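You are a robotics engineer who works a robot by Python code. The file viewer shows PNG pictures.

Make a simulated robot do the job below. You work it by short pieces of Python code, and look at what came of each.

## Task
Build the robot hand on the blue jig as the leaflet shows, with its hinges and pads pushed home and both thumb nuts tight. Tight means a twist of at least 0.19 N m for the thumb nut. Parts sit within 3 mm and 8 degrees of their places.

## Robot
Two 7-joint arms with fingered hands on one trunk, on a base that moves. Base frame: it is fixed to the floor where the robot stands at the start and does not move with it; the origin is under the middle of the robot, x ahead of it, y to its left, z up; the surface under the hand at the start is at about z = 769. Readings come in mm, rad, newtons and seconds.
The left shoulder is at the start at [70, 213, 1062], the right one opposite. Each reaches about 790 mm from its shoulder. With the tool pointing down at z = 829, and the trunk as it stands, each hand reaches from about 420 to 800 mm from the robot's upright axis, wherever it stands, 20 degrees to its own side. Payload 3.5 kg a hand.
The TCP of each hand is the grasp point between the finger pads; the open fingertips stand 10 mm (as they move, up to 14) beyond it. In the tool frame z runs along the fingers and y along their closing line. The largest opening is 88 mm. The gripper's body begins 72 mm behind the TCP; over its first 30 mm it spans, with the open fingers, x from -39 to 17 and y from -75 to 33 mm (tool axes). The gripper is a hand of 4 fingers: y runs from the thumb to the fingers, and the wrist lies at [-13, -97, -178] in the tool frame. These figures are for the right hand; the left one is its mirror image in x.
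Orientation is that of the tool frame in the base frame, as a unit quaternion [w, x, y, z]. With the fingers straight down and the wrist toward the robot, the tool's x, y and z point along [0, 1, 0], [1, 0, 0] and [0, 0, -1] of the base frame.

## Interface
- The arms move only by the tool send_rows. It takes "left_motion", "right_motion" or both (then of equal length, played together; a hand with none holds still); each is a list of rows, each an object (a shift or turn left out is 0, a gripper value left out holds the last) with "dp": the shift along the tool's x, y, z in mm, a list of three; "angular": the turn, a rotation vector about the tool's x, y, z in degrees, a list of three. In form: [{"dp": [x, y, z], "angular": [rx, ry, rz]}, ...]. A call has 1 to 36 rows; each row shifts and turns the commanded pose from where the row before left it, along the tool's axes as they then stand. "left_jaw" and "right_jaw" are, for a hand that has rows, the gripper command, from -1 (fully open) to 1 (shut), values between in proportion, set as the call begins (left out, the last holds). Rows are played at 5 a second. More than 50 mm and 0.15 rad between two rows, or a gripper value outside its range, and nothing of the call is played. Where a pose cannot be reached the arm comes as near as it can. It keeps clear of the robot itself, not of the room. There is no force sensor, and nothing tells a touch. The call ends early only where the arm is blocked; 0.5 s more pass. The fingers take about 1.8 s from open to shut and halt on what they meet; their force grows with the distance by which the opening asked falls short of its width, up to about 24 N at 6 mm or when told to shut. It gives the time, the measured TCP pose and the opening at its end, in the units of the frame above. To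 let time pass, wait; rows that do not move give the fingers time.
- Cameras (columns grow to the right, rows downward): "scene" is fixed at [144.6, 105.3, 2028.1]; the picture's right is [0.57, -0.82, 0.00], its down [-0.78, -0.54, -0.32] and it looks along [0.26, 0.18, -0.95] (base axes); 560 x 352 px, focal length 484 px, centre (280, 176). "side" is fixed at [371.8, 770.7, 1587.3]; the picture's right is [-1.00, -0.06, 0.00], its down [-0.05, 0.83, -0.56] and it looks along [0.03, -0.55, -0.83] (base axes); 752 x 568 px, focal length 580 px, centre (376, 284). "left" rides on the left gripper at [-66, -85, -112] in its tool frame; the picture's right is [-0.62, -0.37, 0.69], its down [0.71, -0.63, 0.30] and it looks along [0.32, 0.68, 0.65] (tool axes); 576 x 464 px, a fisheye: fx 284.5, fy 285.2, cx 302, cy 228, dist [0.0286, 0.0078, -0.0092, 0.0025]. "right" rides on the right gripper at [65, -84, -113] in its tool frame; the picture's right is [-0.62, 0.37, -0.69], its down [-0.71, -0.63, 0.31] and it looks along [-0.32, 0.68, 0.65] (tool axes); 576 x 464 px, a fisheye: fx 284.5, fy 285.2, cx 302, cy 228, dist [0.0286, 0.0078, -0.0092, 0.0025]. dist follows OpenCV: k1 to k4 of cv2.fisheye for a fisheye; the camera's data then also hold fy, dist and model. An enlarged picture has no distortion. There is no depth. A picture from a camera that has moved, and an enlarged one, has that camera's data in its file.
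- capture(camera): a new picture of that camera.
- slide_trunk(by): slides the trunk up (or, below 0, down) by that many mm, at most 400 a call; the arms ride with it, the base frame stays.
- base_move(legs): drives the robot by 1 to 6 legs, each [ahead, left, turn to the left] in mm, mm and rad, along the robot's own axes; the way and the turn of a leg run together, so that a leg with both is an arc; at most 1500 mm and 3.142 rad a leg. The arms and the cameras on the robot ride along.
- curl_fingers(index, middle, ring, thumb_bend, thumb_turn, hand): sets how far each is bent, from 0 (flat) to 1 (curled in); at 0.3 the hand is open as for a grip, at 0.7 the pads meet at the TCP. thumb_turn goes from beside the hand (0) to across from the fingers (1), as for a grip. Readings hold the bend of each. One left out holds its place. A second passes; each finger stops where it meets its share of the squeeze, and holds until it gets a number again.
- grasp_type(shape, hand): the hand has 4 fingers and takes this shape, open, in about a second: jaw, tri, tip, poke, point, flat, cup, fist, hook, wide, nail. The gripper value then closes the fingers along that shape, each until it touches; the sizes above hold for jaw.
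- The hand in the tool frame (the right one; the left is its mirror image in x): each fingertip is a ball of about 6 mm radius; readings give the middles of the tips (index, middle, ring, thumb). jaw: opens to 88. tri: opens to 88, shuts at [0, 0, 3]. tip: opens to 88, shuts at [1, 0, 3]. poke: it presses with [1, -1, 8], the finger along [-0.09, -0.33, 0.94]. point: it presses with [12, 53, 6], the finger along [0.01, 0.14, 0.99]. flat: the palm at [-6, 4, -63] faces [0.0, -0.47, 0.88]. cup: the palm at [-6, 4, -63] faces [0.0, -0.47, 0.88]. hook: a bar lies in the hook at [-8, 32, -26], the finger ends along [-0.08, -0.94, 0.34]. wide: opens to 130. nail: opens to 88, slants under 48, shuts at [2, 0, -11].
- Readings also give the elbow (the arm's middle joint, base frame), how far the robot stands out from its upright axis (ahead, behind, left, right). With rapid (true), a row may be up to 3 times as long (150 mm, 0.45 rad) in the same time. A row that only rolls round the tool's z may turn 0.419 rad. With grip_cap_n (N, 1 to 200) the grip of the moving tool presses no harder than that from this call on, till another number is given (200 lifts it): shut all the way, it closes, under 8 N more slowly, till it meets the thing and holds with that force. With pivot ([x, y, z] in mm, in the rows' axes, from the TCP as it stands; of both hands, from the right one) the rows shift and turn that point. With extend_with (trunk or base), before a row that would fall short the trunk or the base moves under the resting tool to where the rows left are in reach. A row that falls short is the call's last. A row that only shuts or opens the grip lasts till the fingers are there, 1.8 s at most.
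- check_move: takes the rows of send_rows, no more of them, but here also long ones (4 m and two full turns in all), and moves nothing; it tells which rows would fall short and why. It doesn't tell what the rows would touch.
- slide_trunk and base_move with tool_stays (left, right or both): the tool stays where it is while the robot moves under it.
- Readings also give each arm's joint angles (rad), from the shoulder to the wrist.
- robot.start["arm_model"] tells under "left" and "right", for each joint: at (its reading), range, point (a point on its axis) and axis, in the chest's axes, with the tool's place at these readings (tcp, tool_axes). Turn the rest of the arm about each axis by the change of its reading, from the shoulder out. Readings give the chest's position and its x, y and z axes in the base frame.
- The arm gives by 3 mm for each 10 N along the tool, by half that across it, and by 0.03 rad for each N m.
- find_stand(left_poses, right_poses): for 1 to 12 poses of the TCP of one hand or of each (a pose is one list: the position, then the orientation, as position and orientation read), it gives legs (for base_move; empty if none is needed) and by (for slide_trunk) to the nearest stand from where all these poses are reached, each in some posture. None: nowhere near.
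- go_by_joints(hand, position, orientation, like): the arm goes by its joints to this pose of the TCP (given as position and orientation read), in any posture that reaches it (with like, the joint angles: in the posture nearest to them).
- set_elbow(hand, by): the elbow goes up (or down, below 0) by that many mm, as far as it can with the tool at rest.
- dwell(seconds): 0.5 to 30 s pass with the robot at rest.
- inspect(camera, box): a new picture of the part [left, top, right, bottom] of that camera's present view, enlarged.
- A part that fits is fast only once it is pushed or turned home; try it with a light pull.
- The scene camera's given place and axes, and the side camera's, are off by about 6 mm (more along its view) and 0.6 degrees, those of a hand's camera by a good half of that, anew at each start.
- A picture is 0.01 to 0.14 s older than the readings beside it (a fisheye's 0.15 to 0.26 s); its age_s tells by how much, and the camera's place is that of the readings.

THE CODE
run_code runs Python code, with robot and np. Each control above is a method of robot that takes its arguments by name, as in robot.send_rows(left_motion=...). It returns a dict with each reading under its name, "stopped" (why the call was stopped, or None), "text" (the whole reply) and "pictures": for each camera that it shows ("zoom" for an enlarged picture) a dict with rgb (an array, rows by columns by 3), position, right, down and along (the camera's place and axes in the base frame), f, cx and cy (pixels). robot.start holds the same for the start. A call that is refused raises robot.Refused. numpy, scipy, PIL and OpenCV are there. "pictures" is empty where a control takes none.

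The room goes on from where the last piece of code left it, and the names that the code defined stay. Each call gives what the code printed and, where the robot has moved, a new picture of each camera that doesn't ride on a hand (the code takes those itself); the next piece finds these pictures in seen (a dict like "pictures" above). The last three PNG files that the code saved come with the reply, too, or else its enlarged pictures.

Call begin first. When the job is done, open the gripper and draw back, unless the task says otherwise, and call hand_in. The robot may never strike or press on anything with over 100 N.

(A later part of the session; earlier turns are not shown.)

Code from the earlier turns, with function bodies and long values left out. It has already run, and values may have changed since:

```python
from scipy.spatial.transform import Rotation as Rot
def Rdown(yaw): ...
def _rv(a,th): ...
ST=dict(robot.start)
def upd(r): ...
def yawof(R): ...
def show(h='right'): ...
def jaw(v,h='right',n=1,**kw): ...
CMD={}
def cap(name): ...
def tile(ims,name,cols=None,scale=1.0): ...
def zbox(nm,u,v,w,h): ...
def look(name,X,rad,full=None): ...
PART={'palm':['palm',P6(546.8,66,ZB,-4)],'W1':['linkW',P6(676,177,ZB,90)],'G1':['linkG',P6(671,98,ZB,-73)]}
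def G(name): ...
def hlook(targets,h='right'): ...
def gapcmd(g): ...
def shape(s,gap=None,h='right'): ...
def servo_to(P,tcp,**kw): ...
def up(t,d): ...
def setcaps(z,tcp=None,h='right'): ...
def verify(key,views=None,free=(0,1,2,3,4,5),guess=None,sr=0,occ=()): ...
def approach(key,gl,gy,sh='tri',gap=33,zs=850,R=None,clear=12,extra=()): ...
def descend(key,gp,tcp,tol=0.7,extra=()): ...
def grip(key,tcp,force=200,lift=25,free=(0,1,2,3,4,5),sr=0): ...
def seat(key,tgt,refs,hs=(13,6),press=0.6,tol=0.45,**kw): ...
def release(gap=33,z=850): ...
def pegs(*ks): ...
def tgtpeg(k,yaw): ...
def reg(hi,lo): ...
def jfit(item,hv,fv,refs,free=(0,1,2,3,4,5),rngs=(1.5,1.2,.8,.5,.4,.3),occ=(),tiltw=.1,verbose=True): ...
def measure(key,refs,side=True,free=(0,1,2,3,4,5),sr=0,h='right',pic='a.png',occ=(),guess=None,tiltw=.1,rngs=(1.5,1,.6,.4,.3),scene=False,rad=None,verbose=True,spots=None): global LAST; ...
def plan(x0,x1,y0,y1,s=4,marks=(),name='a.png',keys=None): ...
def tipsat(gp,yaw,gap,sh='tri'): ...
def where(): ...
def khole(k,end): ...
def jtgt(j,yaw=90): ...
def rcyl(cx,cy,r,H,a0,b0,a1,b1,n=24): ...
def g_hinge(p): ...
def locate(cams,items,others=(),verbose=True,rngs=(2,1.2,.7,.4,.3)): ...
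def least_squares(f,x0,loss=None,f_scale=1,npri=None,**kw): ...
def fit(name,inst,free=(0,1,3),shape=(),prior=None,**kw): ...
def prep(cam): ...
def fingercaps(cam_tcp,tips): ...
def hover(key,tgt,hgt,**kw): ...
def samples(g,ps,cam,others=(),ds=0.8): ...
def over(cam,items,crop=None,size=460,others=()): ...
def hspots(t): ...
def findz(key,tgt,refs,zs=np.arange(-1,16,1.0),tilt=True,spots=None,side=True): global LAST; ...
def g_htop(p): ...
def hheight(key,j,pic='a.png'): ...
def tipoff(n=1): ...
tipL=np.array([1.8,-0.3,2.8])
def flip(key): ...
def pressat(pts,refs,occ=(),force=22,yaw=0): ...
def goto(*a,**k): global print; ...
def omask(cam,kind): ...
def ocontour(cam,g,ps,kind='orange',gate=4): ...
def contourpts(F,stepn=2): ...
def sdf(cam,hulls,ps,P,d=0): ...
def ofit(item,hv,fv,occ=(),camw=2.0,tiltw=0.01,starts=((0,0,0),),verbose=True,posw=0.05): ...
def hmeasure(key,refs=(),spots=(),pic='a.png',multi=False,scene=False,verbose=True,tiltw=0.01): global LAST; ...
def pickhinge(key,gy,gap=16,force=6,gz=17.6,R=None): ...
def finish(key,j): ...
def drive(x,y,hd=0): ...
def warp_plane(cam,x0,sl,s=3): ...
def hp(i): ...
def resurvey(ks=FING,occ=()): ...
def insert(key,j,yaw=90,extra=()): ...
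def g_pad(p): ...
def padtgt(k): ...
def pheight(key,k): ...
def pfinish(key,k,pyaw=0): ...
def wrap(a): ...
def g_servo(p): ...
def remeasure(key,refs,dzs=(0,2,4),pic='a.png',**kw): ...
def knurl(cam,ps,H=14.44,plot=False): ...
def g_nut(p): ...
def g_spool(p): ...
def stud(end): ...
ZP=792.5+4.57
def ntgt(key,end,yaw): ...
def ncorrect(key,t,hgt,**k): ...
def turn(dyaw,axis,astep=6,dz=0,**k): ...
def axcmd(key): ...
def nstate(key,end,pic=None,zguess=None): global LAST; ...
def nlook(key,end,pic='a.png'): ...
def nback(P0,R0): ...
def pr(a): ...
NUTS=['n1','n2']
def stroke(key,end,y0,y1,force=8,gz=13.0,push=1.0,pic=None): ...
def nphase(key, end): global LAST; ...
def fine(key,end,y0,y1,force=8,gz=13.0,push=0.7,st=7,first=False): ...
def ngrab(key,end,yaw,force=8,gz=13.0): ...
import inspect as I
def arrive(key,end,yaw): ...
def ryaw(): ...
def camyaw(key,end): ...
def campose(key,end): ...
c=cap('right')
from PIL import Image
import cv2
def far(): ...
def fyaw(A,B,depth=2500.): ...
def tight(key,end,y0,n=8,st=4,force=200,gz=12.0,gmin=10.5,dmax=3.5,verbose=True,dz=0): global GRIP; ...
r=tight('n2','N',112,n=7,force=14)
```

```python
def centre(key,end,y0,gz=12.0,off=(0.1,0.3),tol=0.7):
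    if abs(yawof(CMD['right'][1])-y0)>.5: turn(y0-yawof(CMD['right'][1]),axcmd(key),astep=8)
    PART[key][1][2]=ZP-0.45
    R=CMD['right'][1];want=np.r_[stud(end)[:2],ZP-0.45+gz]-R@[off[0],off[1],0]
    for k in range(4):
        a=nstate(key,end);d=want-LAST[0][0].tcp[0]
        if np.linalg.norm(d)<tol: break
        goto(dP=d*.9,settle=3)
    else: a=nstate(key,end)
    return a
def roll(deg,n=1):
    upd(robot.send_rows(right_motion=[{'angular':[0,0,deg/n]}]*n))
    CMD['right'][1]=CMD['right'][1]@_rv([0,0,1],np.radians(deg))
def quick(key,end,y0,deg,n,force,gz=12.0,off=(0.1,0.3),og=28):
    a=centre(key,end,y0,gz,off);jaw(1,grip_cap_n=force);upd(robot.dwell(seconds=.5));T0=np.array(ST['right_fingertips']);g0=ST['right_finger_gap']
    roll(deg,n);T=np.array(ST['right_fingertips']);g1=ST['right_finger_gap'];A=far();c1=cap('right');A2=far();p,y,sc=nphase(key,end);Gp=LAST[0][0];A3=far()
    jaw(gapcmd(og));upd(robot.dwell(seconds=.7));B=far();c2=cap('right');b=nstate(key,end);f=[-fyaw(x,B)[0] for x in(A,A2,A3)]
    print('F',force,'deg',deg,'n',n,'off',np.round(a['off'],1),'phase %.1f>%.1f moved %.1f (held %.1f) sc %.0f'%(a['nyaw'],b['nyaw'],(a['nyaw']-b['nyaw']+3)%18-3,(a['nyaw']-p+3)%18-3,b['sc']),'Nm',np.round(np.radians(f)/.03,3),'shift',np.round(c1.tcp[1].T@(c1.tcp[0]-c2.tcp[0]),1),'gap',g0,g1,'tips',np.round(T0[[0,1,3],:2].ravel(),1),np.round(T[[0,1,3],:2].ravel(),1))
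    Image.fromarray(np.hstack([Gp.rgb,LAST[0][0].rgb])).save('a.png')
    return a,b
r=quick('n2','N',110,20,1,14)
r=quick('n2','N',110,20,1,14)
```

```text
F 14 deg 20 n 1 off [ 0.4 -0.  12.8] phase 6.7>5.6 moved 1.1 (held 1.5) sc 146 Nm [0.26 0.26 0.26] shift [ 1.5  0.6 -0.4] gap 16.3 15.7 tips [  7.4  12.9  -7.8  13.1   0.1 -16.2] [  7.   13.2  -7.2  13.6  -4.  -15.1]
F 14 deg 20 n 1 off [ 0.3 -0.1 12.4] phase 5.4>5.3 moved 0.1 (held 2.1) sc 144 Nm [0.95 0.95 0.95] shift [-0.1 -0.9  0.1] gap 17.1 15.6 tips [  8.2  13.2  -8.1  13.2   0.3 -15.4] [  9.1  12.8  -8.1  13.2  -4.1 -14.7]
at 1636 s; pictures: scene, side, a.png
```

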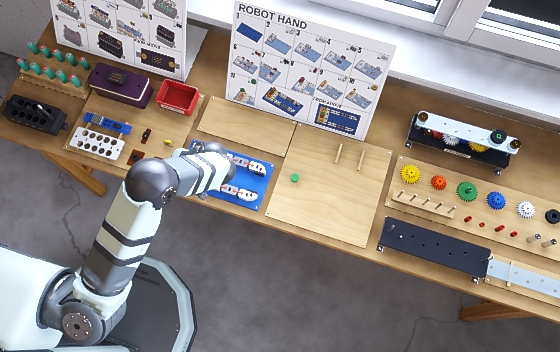

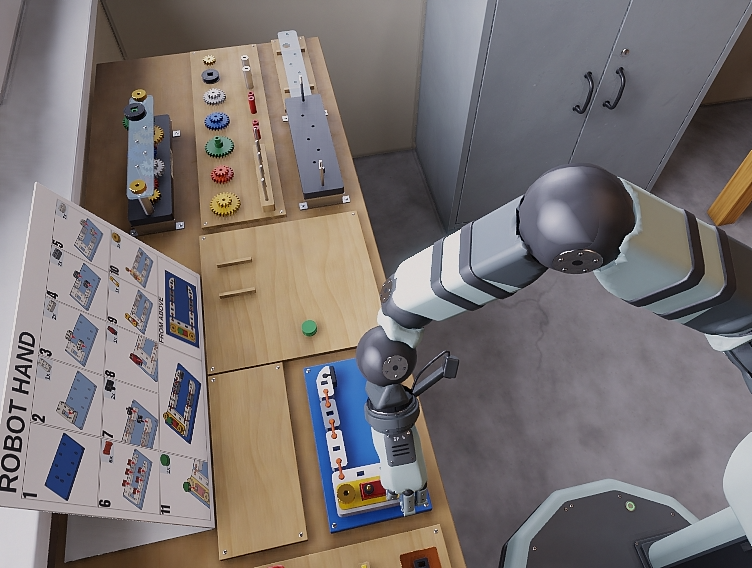

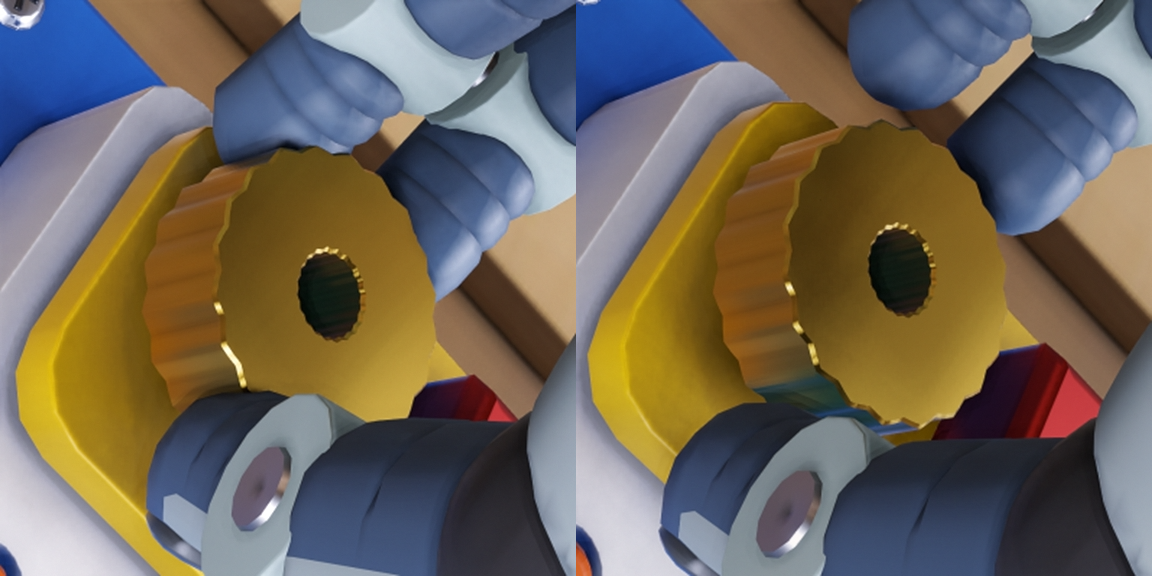

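```python
def quick(key,end,y0,deg,n,force,gz=12.0,off=(0.1,0.3),og=28,waits=(.5,.5,1)):
    a=centre(key,end,y0,gz,off);jaw(1,grip_cap_n=force);upd(robot.dwell(seconds=.5));T0=np.array(ST['right_fingertips']);g0=ST['right_finger_gap']
    roll(deg,n);As=[];th=[ST['right_fingertips'][3][0]]
    for w in waits:
        upd(robot.dwell(seconds=w));As.append(far());th.append(ST['right_fingertips'][3][0])
    T=np.array(ST['right_fingertips']);g1=ST['right_finger_gap'];c1=cap('right');p,y,sc=nphase(key,end);Gp=LAST[0][0]
    jaw(gapcmd(og));upd(robot.dwell(seconds=.7));B=far();c2=cap('right');b=nstate(key,end);f=[-fyaw(x,B)[0] for x in As]
    print('F',force,'deg',deg,'n',n,'off',np.round(a['off'],1),'phase %.1f>%.1f moved %.1f (held %.1f) sc %.0f'%(a['nyaw'],b['nyaw'],(a['nyaw']-b['nyaw']+3)%18-3,(a['nyaw']-p+3)%18-3,b['sc']),'Nm',np.round(np.radians(f)/.03,3),'thumb x',T0[3,0],th,'shift',np.round(c1.tcp[1].T@(c1.tcp[0]-c2.tcp[0]),1),'gap',g0,g1,'tips',np.round(T0[[0,1,3],:2].ravel(),1),np.round(T[[0,1,3],:2].ravel(),1))
    Image.fromarray(np.hstack([Gp.rgb,LAST[0][0].rgb])).save('a.png')
    return a,b
r=quick('n2','N',110,20,2,14)
r=quick('n2','N',110,20,2,14)
# control: the same stroke with open fingers
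centre('n2','N',110);roll(20,2);As=[]
for w in(.5,.5,1): upd(robot.dwell(seconds=w));As.append(far())
jaw(gapcmd(28));upd(robot.dwell(seconds=.7));B=far();print('control Nm',[round(np.radians(-fyaw(x,B)[0])/.03,3) for x in As])
```

```text
F 14 deg 20 n 2 off [-0.1 -0.1 12.1] phase 5.4>5.8 moved -0.4 (held 0.6) sc 143 Nm [-0.    0.05  0.1 ] thumb x 0.5 [-3.6, -1.8, -1.8, -1.1] shift [-0.3 -0.7 -1. ] gap 17.0 15.5 tips [  7.7  13.3  -8.   13.3   0.5 -15.6] [  7.   12.9  -8.   12.2  -1.1 -15.8]
F 14 deg 20 n 2 off [ 0.3  0.4 12.7] phase 5.6>4.9 moved 0.8 (held 1.4) sc 147 Nm [0.08 0.16 0.2 ] thumb x -0.1 [-3.9, -3.7, -3.7, -1.4] shift [-0.1 -0.8 -0.5] gap 15.6 14.5 tips [  7.7  11.9  -7.   12.7  -0.1 -16.6] [  7.5  11.   -8.3  12.3  -1.4 -14.9]
control Nm [np.float64(-0.023), np.float64(0.0), np.float64(-0.0)]
at 1660 s; pictures: scene, side, a.png
```

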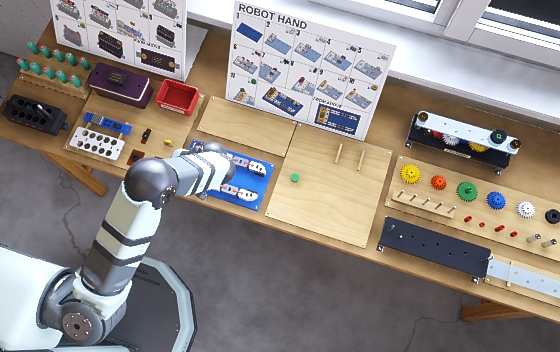

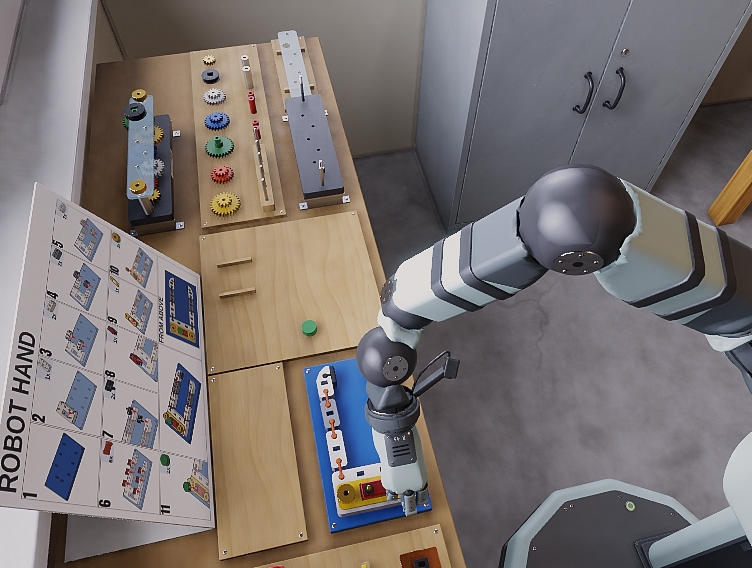

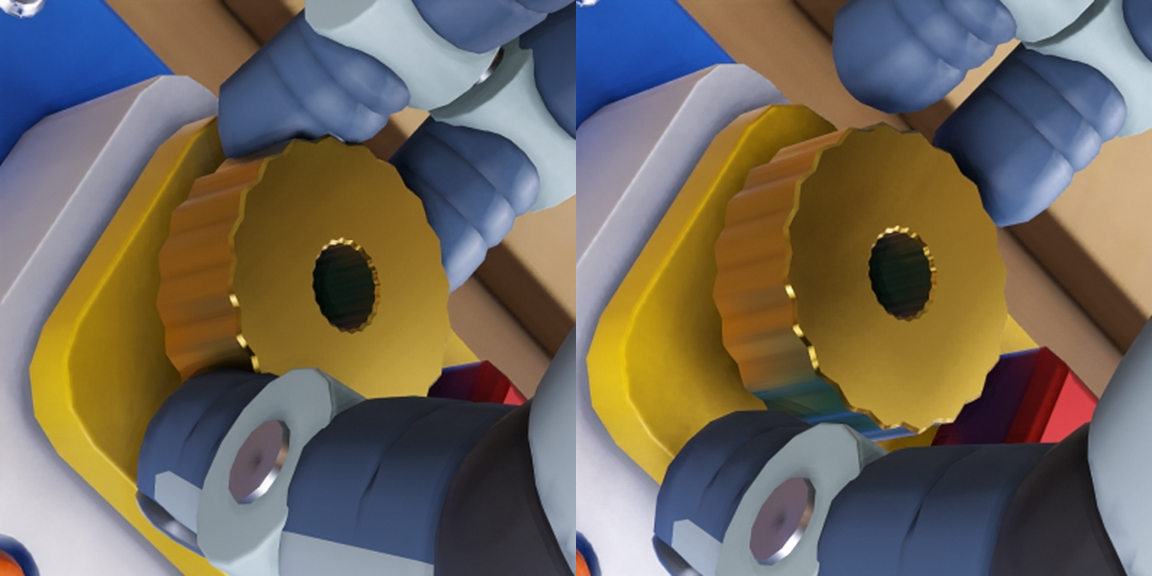

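```python
r=quick('n2','N',110,24,1,18,waits=(.5,))
r=quick('n2','N',110,24,1,200,waits=(.5,))
r=quick('n2','N',110,24,1,200,waits=(.5,))
r=quick('n2','N',110,24,1,10,waits=(.5,.5,1))
```

```text
F 18 deg 24 n 1 off [-0.2 -0.5 12.5] phase 4.7>4.7 moved -0.0 (held 0.6) sc 155 Nm [0.03] thumb x 0.7 [-4.9, -4.0] shift [0.6 0.8 0.2] gap 17.3 14.2 tips [  6.8  12.8  -7.7  14.5   0.7 -15. ] [  8.1  11.9  -7.9  13.8  -4.  -14.2]
F 200 deg 24 n 1 off [ 0.8  0.1 12.4] phase 4.6>4.4 moved 0.2 (held 0.2) sc 154 Nm [-0.06] thumb x 0.5 [-5.6, -4.5] shift [ 1.2 -0.4  2.3] gap 14.5 14.1 tips [  6.8  12.8 -10.4  11.2   0.5 -13.9] [  9.2  11.2 -10.6  10.9  -4.5 -14.1]
F 200 deg 24 n 1 off [ 0.2 -0.4 11.8] phase 4.4>4.5 moved -0.1 (held 0.7) sc 147 Nm [-0.01] thumb x 2.0 [-7.1, -5.1] shift [2.3 0.9 0.6] gap 14.3 12.2 tips [  8.7  13.6  -8.2  12.2   2.  -15. ] [  8.1  11.4  -7.2  13.2  -5.1 -14.5]
F 10 deg 24 n 1 off [ 0.1 -0.6 12.9] phase 4.6>4.8 moved -0.3 (held 0.7) sc 119 Nm [0.03 0.07 0.1 ] thumb x -0.5 [-4.1, -3.3, -1.8, -1.3] shift [0.1 1.4 2.3] gap 17.5 16.6 tips [  7.   13.8  -7.6  14.4  -0.5 -14.8] [  6.8  14.   -6.4  13.7  -1.3 -14.7]
at 1691 s; pictures: scene, side, a.png
```

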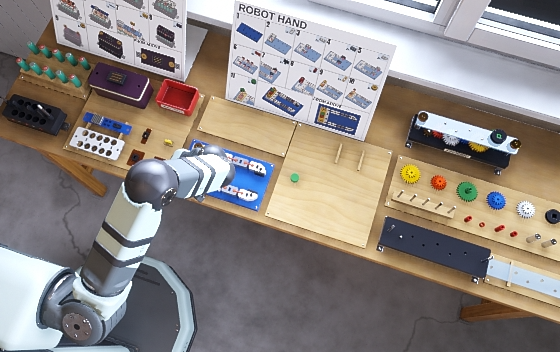

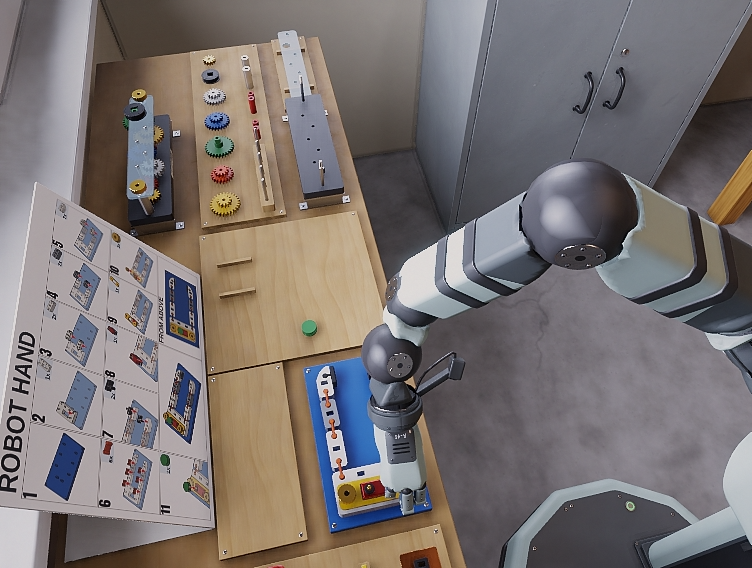

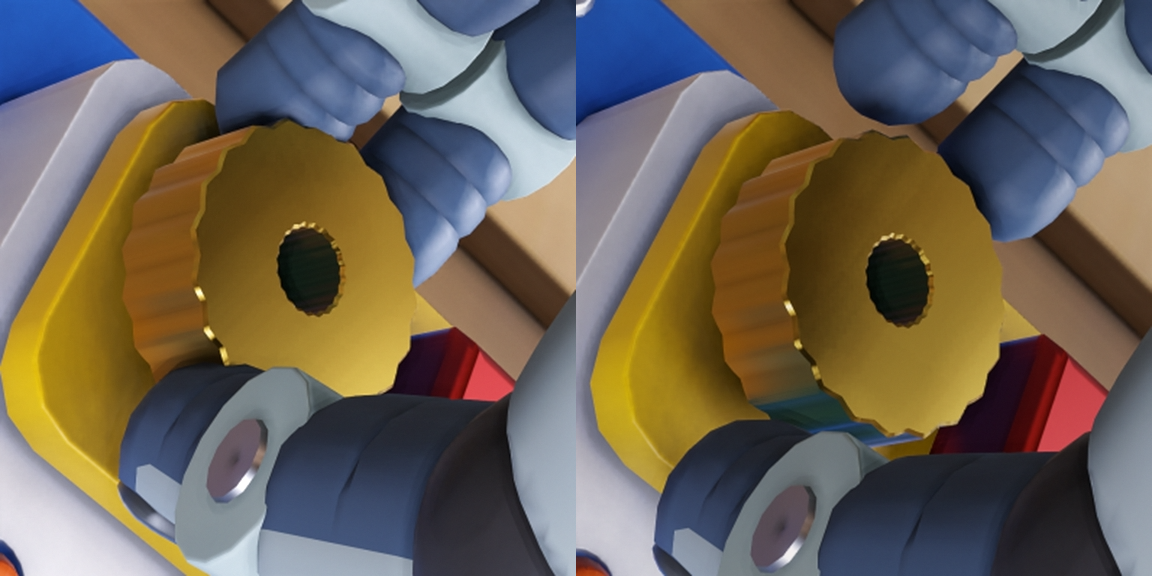

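```python
goto(dP=[0,0,24],step=8);goto([None,None,850]);goto([540,380,850],60)
drive(85,640)
print(arrive('n1','F',104));show()
r=tight('n1','F',104,n=7,force=10)
```

```text
at [ 84.89 640.1    0.  ]
{'h': np.float64(-0.33045838645898584), 'ph': np.float64(7.6037590821040055), 'yaw': np.float64(103.25320317596068), 'off': array([-0.22,  0.24, 12.64]), 'sc': np.float64(98.58725865478257), 'e': array([-0.04,  0.15, -1.21]), 'nyaw': np.float64(2.8569622580646765)}
T [561.5  436.86 809.9 ] yaw 103.17 tilt [-0.02 -0.8 ] gap 28.9 t 1701.9
before: phase 2.9 sc 112 yawerr -0.81 off [ 0.12 -0.13 12.29]
  0 nut  -0.2 tot  -0.2 sc 114 wind -0.01 gap 18.8 dp [-0.  -0.1  0.1] tips [  7.1  14.9  -6.8  14.5   0.  -15.1]
  4 nut   0.5 tot   0.3 sc 114 wind  0.02 gap 19.3 dp [-0.3 -0.9  0. ] tips [  7.1  14.9  -8.4  13.1  -1.6 -14.6]
  8 nut  -0.0 tot   0.3 sc 115 wind  0.07 gap 18.3 dp [0.9 0.7 0.7] tips [  7.2  14.2  -8.4  13.1  -1.6 -14.6]
 12 nut   0.0 tot   0.3 sc 114 wind -0.06 gap 17.7 dp [0.3 0.5 0.4] tips [  7.2  14.2  -8.4  13.1  -2.1 -14.4]
 16 nut   0.3 tot   0.6 sc 125 wind  0.10 gap 16.9 dp [ 0.3 -0.  -0.4] tips [  7.2  14.2  -8.4  13.1  -2.1 -14.4]
 20 nut  -0.0 tot   0.6 sc 129 wind  0.04 gap 17.2 dp [0.3 0.1 0.8] tips [  7.2  14.2  -8.4  13.1  -2.1 -14.4]
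 24 nut   0.1 tot   0.7 sc 127 wind  0.21 gap 17.0 dp [ 0.   1.7 -0.6] tips [  7.2  14.2  -7.1  13.3  -2.1 -14.4]
 28 nut   0.0 tot   0.7 sc 131 wind  0.51 gap 17.1 dp [ 0.7  1.  -0.2] tips [  7.2  14.2  -7.1  13.3  -3.6 -15.1]
after: phase 3.0 (moved -0.1 mod 18; tracked 0.7) sc 135 | relax image 0.202 (n 147 mad 0.011) reading 0.393 -> 0.12 Nm; shift [-1.6  0.1  0.4]
at 1714 s; pictures: scene, side, a.png
```

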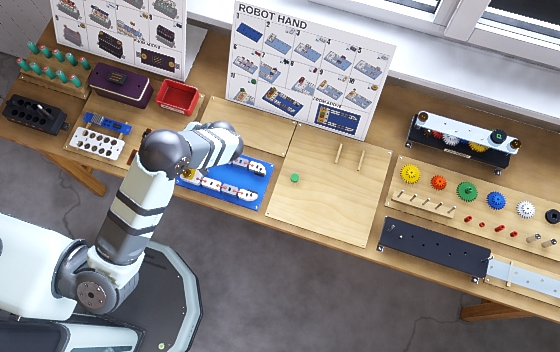

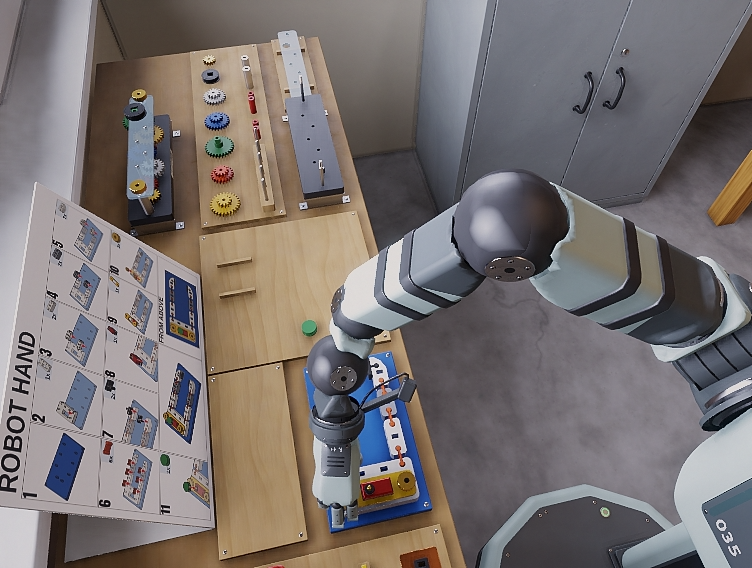

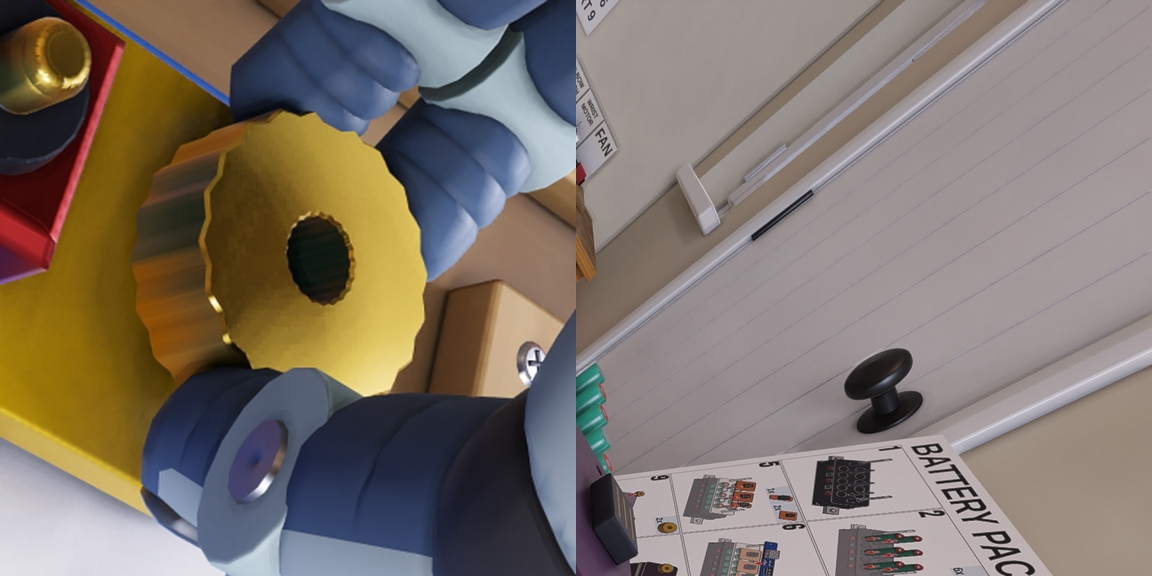

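```python
for F in (14,14,18,200,200):
    r=quick('n1','F',104,20,1,F,waits=(.5,))
```

```text
F 14 deg 20 n 1 off [ 0.3  0.2 12.3] phase 2.7>2.4 moved 0.3 (held 0.6) sc 147 Nm [0.07] thumb x -0.9 [-5.0, -4.4] shift [-1.1  1.1  1.6] gap 16.0 15.4 tips [  7.3  14.   -7.4  12.8  -0.9 -13.9] [  7.3  12.8  -7.4  12.8  -4.4 -13.2]
F 14 deg 20 n 1 off [-0.5 -0.3 12.3] phase 2.2>1.8 moved 0.4 (held 0.3) sc 149 Nm [0.06] thumb x -0.6 [-4.1, -4.0] shift [0.7 1.1 0.3] gap 16.8 14.9 tips [  7.3  13.3  -8.4  13.1  -0.6 -16.2] [  6.8  12.9  -8.   12.6  -4.  -15.6]
F 18 deg 20 n 1 off [ 0.5 -0.5 11.9] phase 2.1>1.7 moved 0.4 (held 0.6) sc 147 Nm [0.06] thumb x 0.7 [-4.5, -4.3] shift [-0.3 -1.1 -0.4] gap 15.3 14.5 tips [  8.5  13.1  -7.1  12.7   0.7 -14.2] [  8.7  11.8  -7.1  12.7  -4.3 -14. ]
F 200 deg 20 n 1 off [ 0.5 -0.  12.2] phase 1.5>2.4 moved -0.9 (held -0.5) sc 119 Nm [0.04] thumb x -0.1 [-4.0, -3.4] shift [-1.3 -1.3 -0.6] gap 12.9 10.6 tips [  7.3  14.2  -7.   12.3  -0.1 -14.7] [  9.7  10.8  -4.8  11.8  -3.4 -13.6]
F 200 deg 20 n 1 off [ 0.1  0.1 12. ] phase 2.2>1.4 moved 0.8 (held 1.1) sc 155 Nm [0.15] thumb x -0.4 [-4.9, -4.9] shift [-1.   1.5  0.7] gap 13.2 12.6 tips [  8.2  14.8  -7.2  13.2  -0.4 -12.5] [  9.   12.8  -8.3  12.8  -4.9 -13. ]
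at 1749 s; pictures: scene, side, a.png
```

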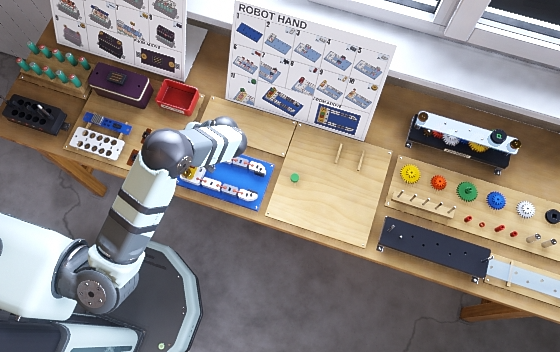

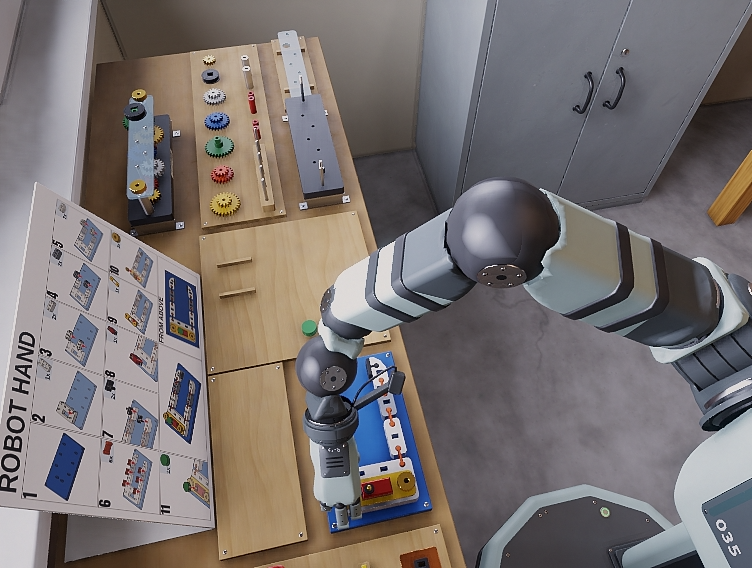

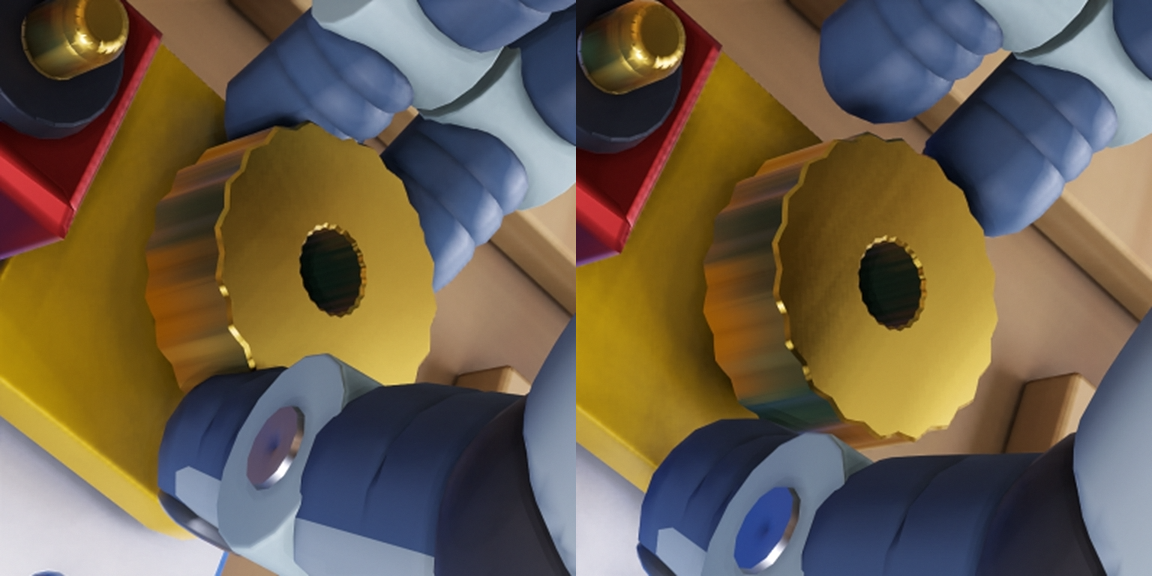

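```python
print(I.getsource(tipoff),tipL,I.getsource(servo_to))
goto(dP=[0,0,24],step=8);goto([None,None,850]);goto([555,425,852],0)
shape('poke');jaw(1,grip_cap_n=200)
key,end='n1','F';S_=stud(end);top=np.r_[S_[0]+2.5,S_[1]-8.3,ZP-0.42+14.3];R=Rdown(0);want=top+[0,0,6]-R@tipL
goto(want+[0,0,8],step=15,settle=3);PART[key][1][2]=ZP-0.42
a=nstate(key,end,'a.png');print(a,LAST[0][0].tcp[0]+LAST[0][0].tcp[1]@tipoff()-top,np.round(ST['right_fingertips'],1))
```

```text
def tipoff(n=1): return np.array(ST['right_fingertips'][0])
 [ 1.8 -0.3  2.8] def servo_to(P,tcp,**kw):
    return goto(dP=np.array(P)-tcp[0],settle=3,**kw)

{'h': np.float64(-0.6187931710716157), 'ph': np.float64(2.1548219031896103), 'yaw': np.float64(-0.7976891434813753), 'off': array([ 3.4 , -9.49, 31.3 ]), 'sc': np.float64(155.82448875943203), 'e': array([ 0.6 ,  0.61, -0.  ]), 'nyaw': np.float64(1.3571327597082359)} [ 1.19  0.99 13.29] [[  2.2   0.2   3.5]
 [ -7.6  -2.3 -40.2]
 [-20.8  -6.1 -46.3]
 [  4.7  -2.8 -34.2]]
at 1757 s; pictures: scene, side, a.png
```

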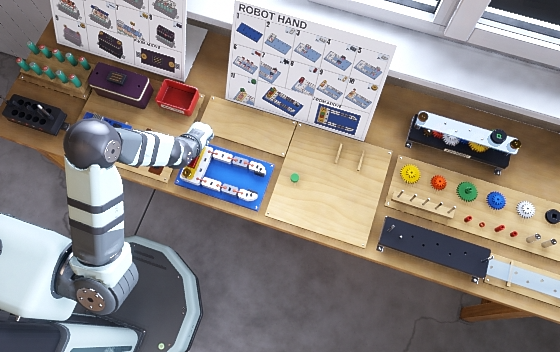

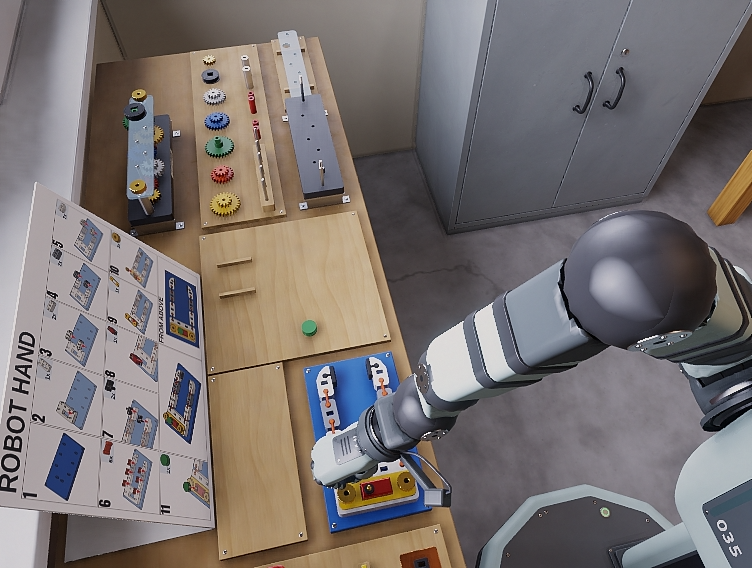

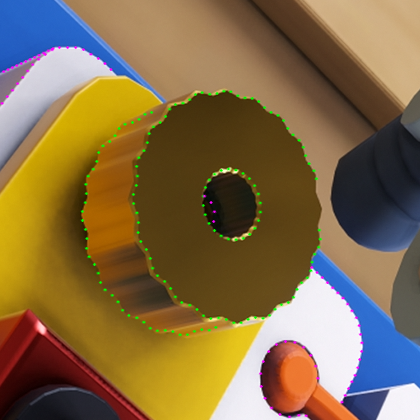

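```python
def plog(key,end,e0,ph0,tag=''):
    a=nstate(key,end);P,R=LAST[0][0].tcp;e=P-CMD['right'][0]-e0;tip=P+R@tipoff()-np.r_[stud(end)[:2],ZP-0.42+14.3]
    F=np.array([e[0]/.15,e[1]/.15,e[2]/.3]);tq=(tip[0]*F[1]-tip[1]*F[0])/1000
    print(tag,'defl',np.round(e,1),'F',np.round(F),'tip',np.round(tip,1),'tiploc',np.round(tipoff(),1),'torque %.2f'%tq,'nut moved %.1f sc %.0f h %.2f'%((ph0-a['nyaw']+5)%18-5,a['sc'],a['h']))
    return F,tip,tq
e0=a['e'].copy();ph0=a['nyaw'];tcp=LAST[0][0].tcp
servo_to(want+[0,0,1],tcp,step=3);plog(key,end,e0,ph0,'near')
goto(dP=[0,0,-10],step=1.5,settle=3);plog(key,end,e0,ph0,'press');ims=[LAST[0][0].rgb]
for i in range(7):
    goto(dP=[-1.5,0,0],settle=2);F,tip,tq=plog(key,end,e0,ph0,'drag %d'%i)
    if tip[0]<-3 or np.hypot(*tip[:2])>10.8 or F[0]>32: break
ims.append(LAST[0][0].rgb);Image.fromarray(np.hstack(ims)).save('a.png')
upd(robot.dwell(seconds=2));plog(key,end,e0,ph0,'wait')
```

```text
near defl [-0.2 -0.4 -0.4] F [-1. -3. -1.] tip [ 2.9 -8.4  5.9] tiploc [2.2 0.2 3.5] torque -0.02 nut moved 0.0 sc 140 h -0.52
press defl [ 1.5 -0.   7.7] F [10. -0. 26.] tip [ 2.9 -8.3  5.7] tiploc [ 1.8 -1.5  1.8] torque 0.08 nut moved -0.2 sc 132 h -0.87
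drag 0 defl [1.9 0.1 8.3] F [13.  1. 28.] tip [ 3.3 -7.7  6.4] tiploc [2.3 0.  1.7] torque 0.10 nut moved -0.2 sc 131 h -0.76
drag 1 defl [2.2 0.1 8.2] F [15.  1. 27.] tip [ 2.  -9.   5.2] tiploc [ 1.  -0.1  2.8] torque 0.14 nut moved -0.4 sc 140 h -0.82
drag 2 defl [2.5 0.7 8.6] F [17.  4. 29.] tip [ 2.9 -7.6  6. ] tiploc [1.9 2.  2.5] torque 0.14 nut moved -0.4 sc 135 h -0.73
drag 3 defl [2.8 0.9 8.9] F [18.  6. 30.] tip [ 2.8 -8.   6.8] tiploc [1.3 3.2 2. ] torque 0.16 nut moved -0.3 sc 135 h -0.84
drag 4 defl [2.8 1.  9. ] F [19.  7. 30.] tip [ 2.1 -8.7  5.4] tiploc [0.5 3.9 3.6] torque 0.18 nut moved -0.5 sc 135 h -0.88
drag 5 defl [3.4 1.1 8.9] F [23.  7. 30.] tip [ 1.3 -8.6  5.3] tiploc [0.5 3.9 3.6] torque 0.21 nut moved -0.4 sc 137 h -0.92
drag 6 defl [3.8 1.2 9.1] F [25.  8. 30.] tip [ 1.6 -8.1  4.8] tiploc [0.9 5.3 4.3] torque 0.22 nut moved -0.5 sc 138 h -0.95
wait defl [4.8 1.3 8.8] F [32.  9. 29.] tip [ 0.7 -8.3  6. ] tiploc [0.5 3.5 2.8] torque 0.27 nut moved -0.8 sc 143 h -1.27
at 1768 s; pictures: scene, side, a.png
```

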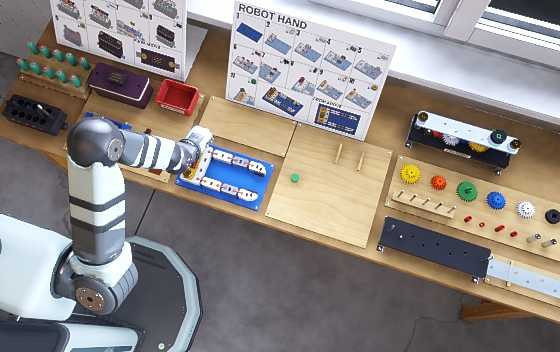

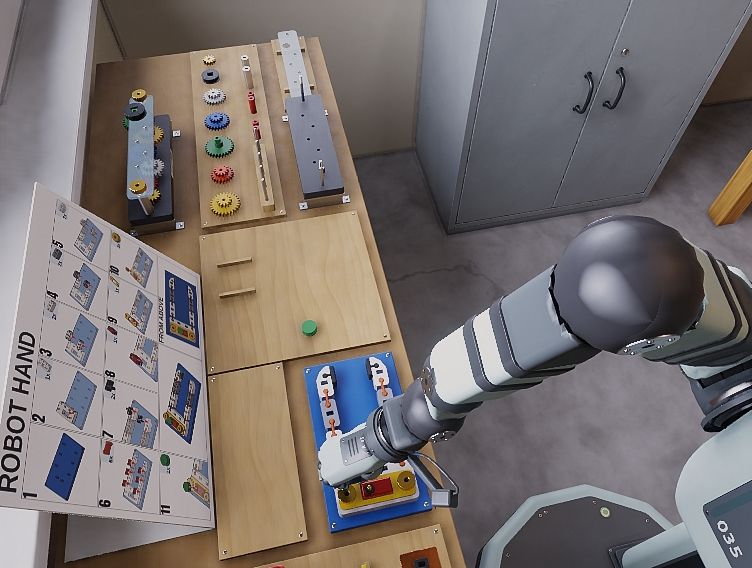

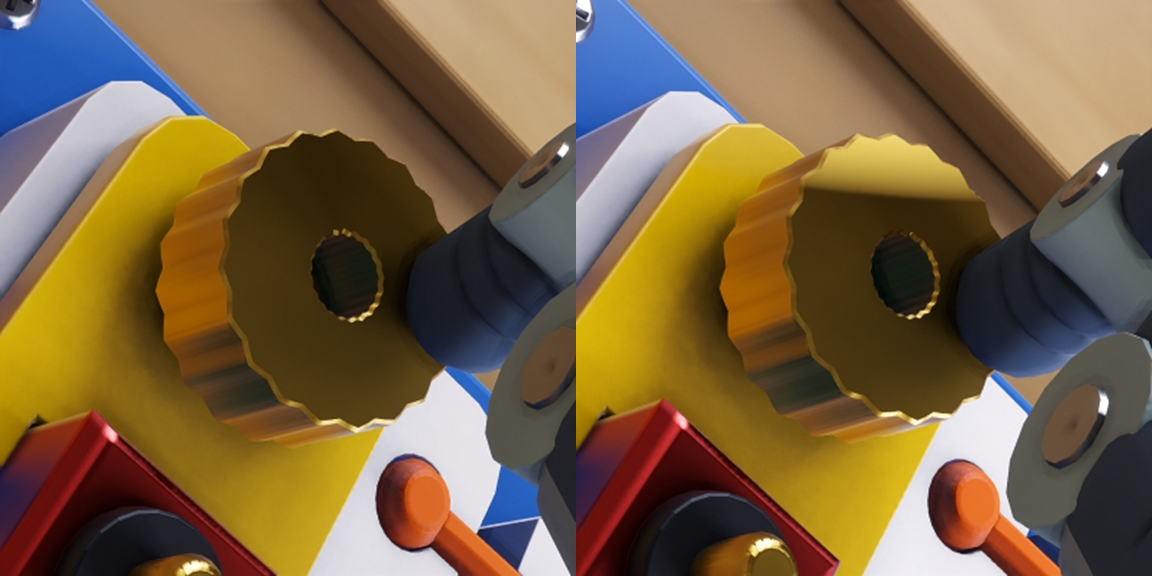

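```python
def err():
    c=cap('right');P,R=c.tcp;P0,R0=CMD['right'];return R0.T@(P-P0),np.degrees(Rot.from_matrix(R0.T@R).as_rotvec())
print('loaded',*[np.round(x,2) for x in err()],ST['right_joint angles'])
for i in range(3):
    goto(dP=[3.5,0,0],settle=3);plog(key,end,e0,ph0,'back');print('   ',*[np.round(x,2) for x in err()])
goto(dP=[0,0,16],step=3,settle=3);print('free',*[np.round(x,2) for x in err()]);plog(key,end,e0,ph0,'free')
print(nstate(key,end,'a.png'))
```

```text
loaded [ 1.38  4.16 -7.97] [-2.19 -0.22  0.77] [2.454, -0.134, -0.159, 2.236, -0.192, 0.457, 0.024]
back defl [3.9 1.  8.1] F [26.  7. 27.] tip [ 1.1 -7.5  5.5] tiploc [1.6 1.3 2.5] torque 0.20 nut moved -0.9 sc 125 h -1.55
    [ 1.13  4.   -7.89] [-1.67 -0.15  0.81]
back defl [1.9 0.9 8. ] F [13.  6. 27.] tip [ 1.5 -7.   5.6] tiploc [2.2 0.2 2.2] torque 0.10 nut moved -1.0 sc 128 h -1.45
    [ 1.12  2.   -7.65] [-1.5  -0.16  0.74]
back defl [-0.3  0.9  8.2] F [-2.  6. 27.] tip [ 0.8 -7.   5.5] tiploc [ 2.1 -1.8  2.4] torque -0.01 nut moved -1.1 sc 120 h -1.25
    [ 1.05 -0.09 -8.49] [-1.34 -0.14  0.76]
free [ 1.05 -0.63 -1.52] [-0.79 -0.18  0.64]
free defl [-0.9  1.3  1. ] F [-6.  8.  3.] tip [ 1.7 -6.5 13.8] tiploc [ 2.3 -0.3  2.9] torque -0.02 nut moved -1.0 sc 145 h -1.51
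{'h': np.float64(-1.5216710610771997), 'ph': np.float64(3.0879254583173426), 'yaw': np.float64(-0.6410220794827913), 'off': array([ 1.92, -8.83, 32.15]), 'sc': np.float64(145.46838546594677), 'e': array([-0.28,  1.88,  0.95]), 'nyaw': np.float64(2.446903378834551)}
at 1774 s; pictures: scene, side, a.png
```

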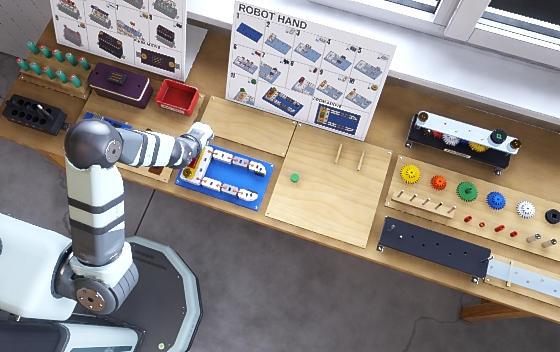

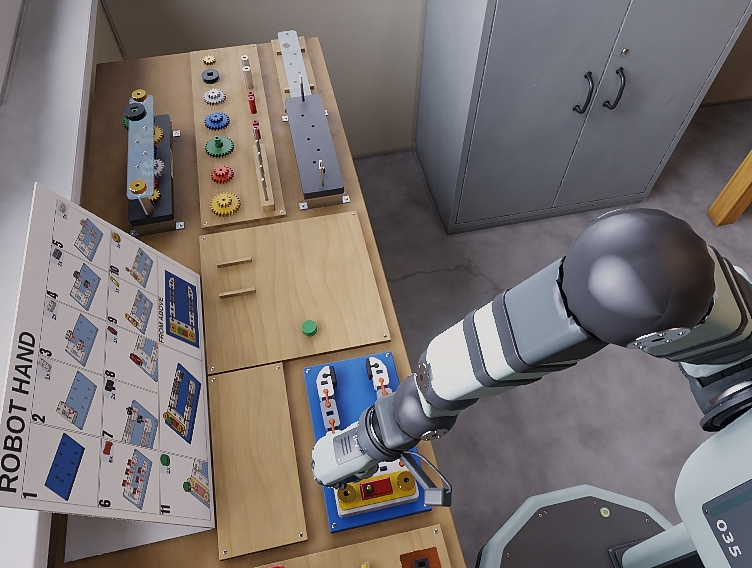

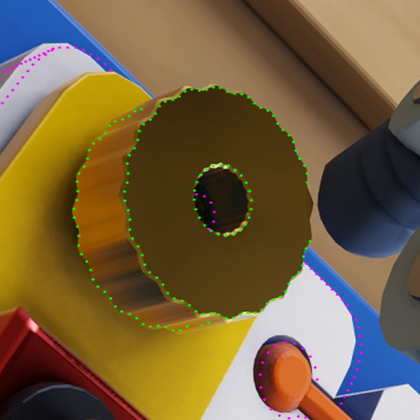

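```python
goto([None,None,850]);goto([540,330,870],0,settle=3)
old=PART['palm'][1].copy()
s=setcaps(look('side',[522,425,795],70));occ=[(G(PART[k][0]),PART[k][1]) for k in('servo','h1','h2','plate')]+[(G('nut'),PART[k][1]) for k in NUTS]
p=old.copy();q=fit('palm',[[p,[s]]],others=occ,rngs=(2.5,1.2,.8,.5,.4),verbose=False);print(old,p,q)
Z=hlook([([522,425,790],65)])
tile([over(s,[('palm',p),PART['plate'],PART['n1'],PART['n2']],crop=([522,425,795],70),size=700),over(Z[0],[('palm',p)],crop=([522,425,795],70),size=700)],'a.png')
```

```text
[521.93 410.99 771.5  -90.77   0.     0.  ] [522.06 410.91 771.5  -89.99   0.     0.  ] [('side', 609, 593)]
at 1777 s; pictures: scene, side, a.png
```

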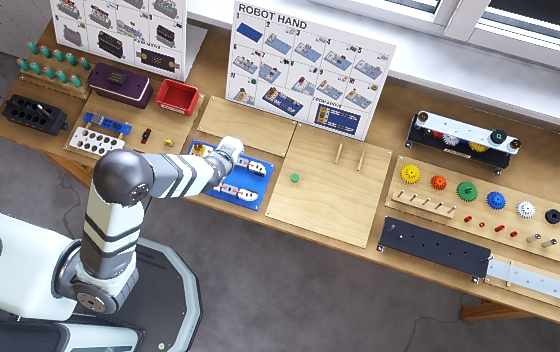

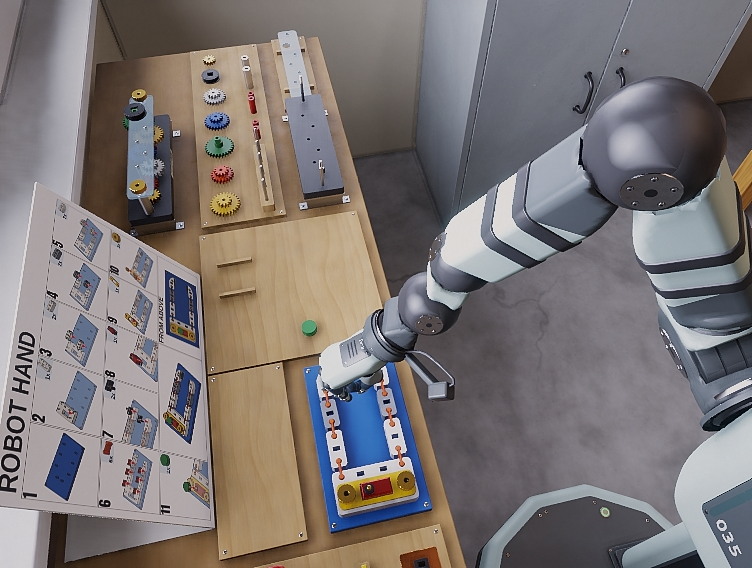

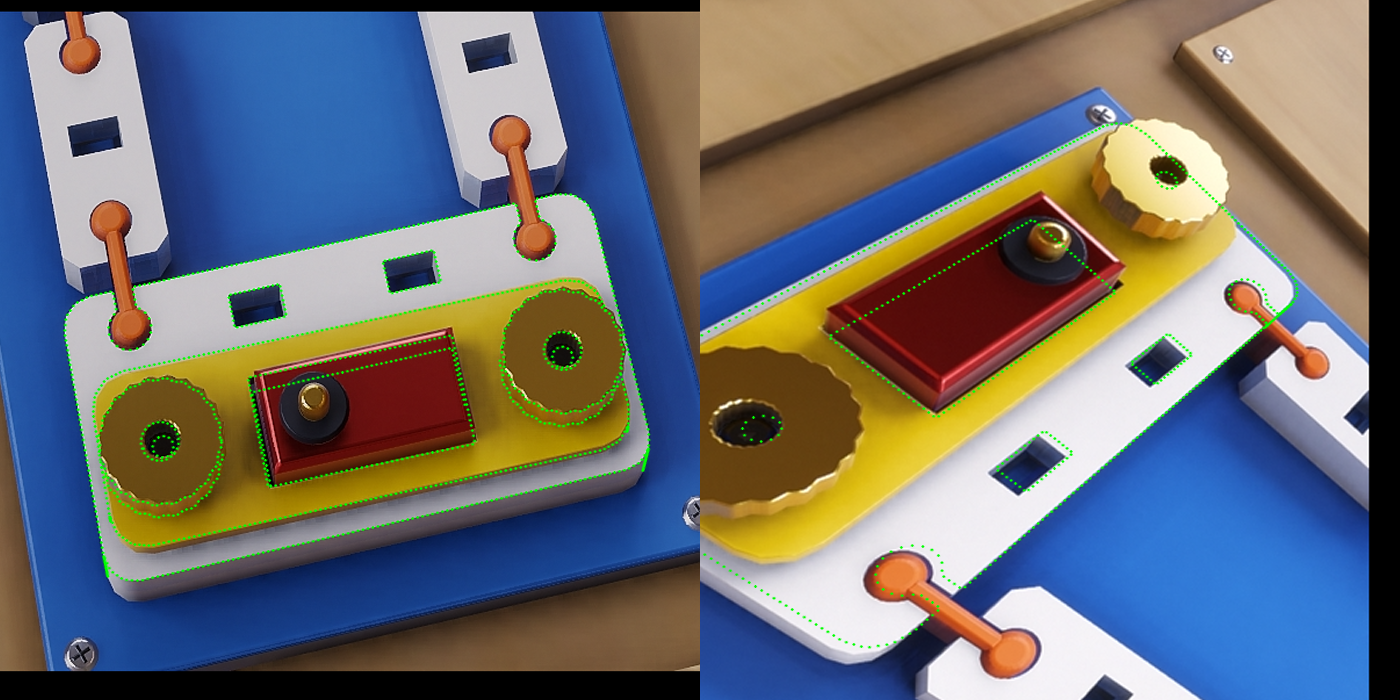

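```python
PART['palm'][1][:]=p
for k,e in(('n1','F'),('n2','N')): PART[k][1][:2]=stud(e)[:2]
shape('tri',28);goto([550,400,855],60)
print(arrive('n1','F',110))
r=tight('n1','F',110,n=9,st=7,force=14,gmin=11.5)
```

```text
{'h': np.float64(-0.6724940134956796), 'ph': np.float64(1.1629036170877498), 'yaw': np.float64(109.34395967360861), 'off': array([ 0.89,  0.66, 14.07]), 'sc': np.float64(156.20508566589757), 'e': array([-1.54,  0.41, -1.28]), 'nyaw': np.float64(2.506863290696364)}
before: phase 2.3 sc 151 yawerr -0.62 off [ 0.18  0.28 12.23]
  0 nut   0.6 tot   0.6 sc 112 wind -0.03 gap 15.7 dp [-0.1 -0.2 -0.1] tips [  8.1  12.9  -6.2  12.7   0.1 -15.8]
  7 nut   0.1 tot   0.7 sc 105 wind -0.08 gap 14.9 dp [ 0.2 -0.1  2. ] tips [  6.8  12.6  -8.2  12.1  -0.6 -16. ]
 14 nut   0.6 tot   1.4 sc 113 wind -0.23 gap 14.6 dp [-1.5  0.6  1.3] tips [  6.8  12.6  -8.2  11.7  -2.1 -16.5]
 21 nut  -0.1 tot   1.2 sc 126 wind  0.09 gap 14.9 dp [-1.5  0.5 -0.2] tips [  7.7  12.   -8.2  11.7  -2.1 -16.5]
 28 nut   0.8 tot   2.0 sc 129 wind -0.08 gap 15.5 dp [-1.   0.7  1.8] tips [  7.7  12.   -8.2  11.7  -2.4 -16.3]
 35 nut   3.3 tot   5.3 sc 130 wind  0.55 gap 15.5 dp [-1.4  0.9  0.9] tips [  7.7  12.   -7.2  10.9  -2.4 -16.3]
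 42 nut   6.0 tot  11.3 sc 125 wind  0.26 gap 15.5 dp [-1.4  0.3  1.8] tips [  7.7  12.   -7.2  10.9  -2.4 -16.3]
 49 nut   4.1 tot  15.4 sc 134 wind  0.27 gap 15.5 dp [-0.1  0.5  1.4] tips [  7.7  12.   -7.4  12.3  -3.5 -15.1]
 56 nut   3.2 tot  18.6 sc 133 wind  0.21 gap 15.5 dp [-0.9  1.7  1.1] tips [  7.7  12.   -8.1  11.9  -3.9 -15.3]
 63 nut   1.3 tot  19.8 sc 133 wind  0.33 gap 15.0 dp [-1.3  0.7  0.6] tips [  7.7  12.   -8.1  11.9  -5.1 -14.7]
after: phase 2.2 (moved 0.1 mod 18; tracked 19.8) sc 159 | relax image 0.227 (n 150 mad 0.041) reading 0.438 -> 0.13 Nm; shift [-2.9  0.   0.8]
at 1804 s; pictures: scene, side, a.png
```

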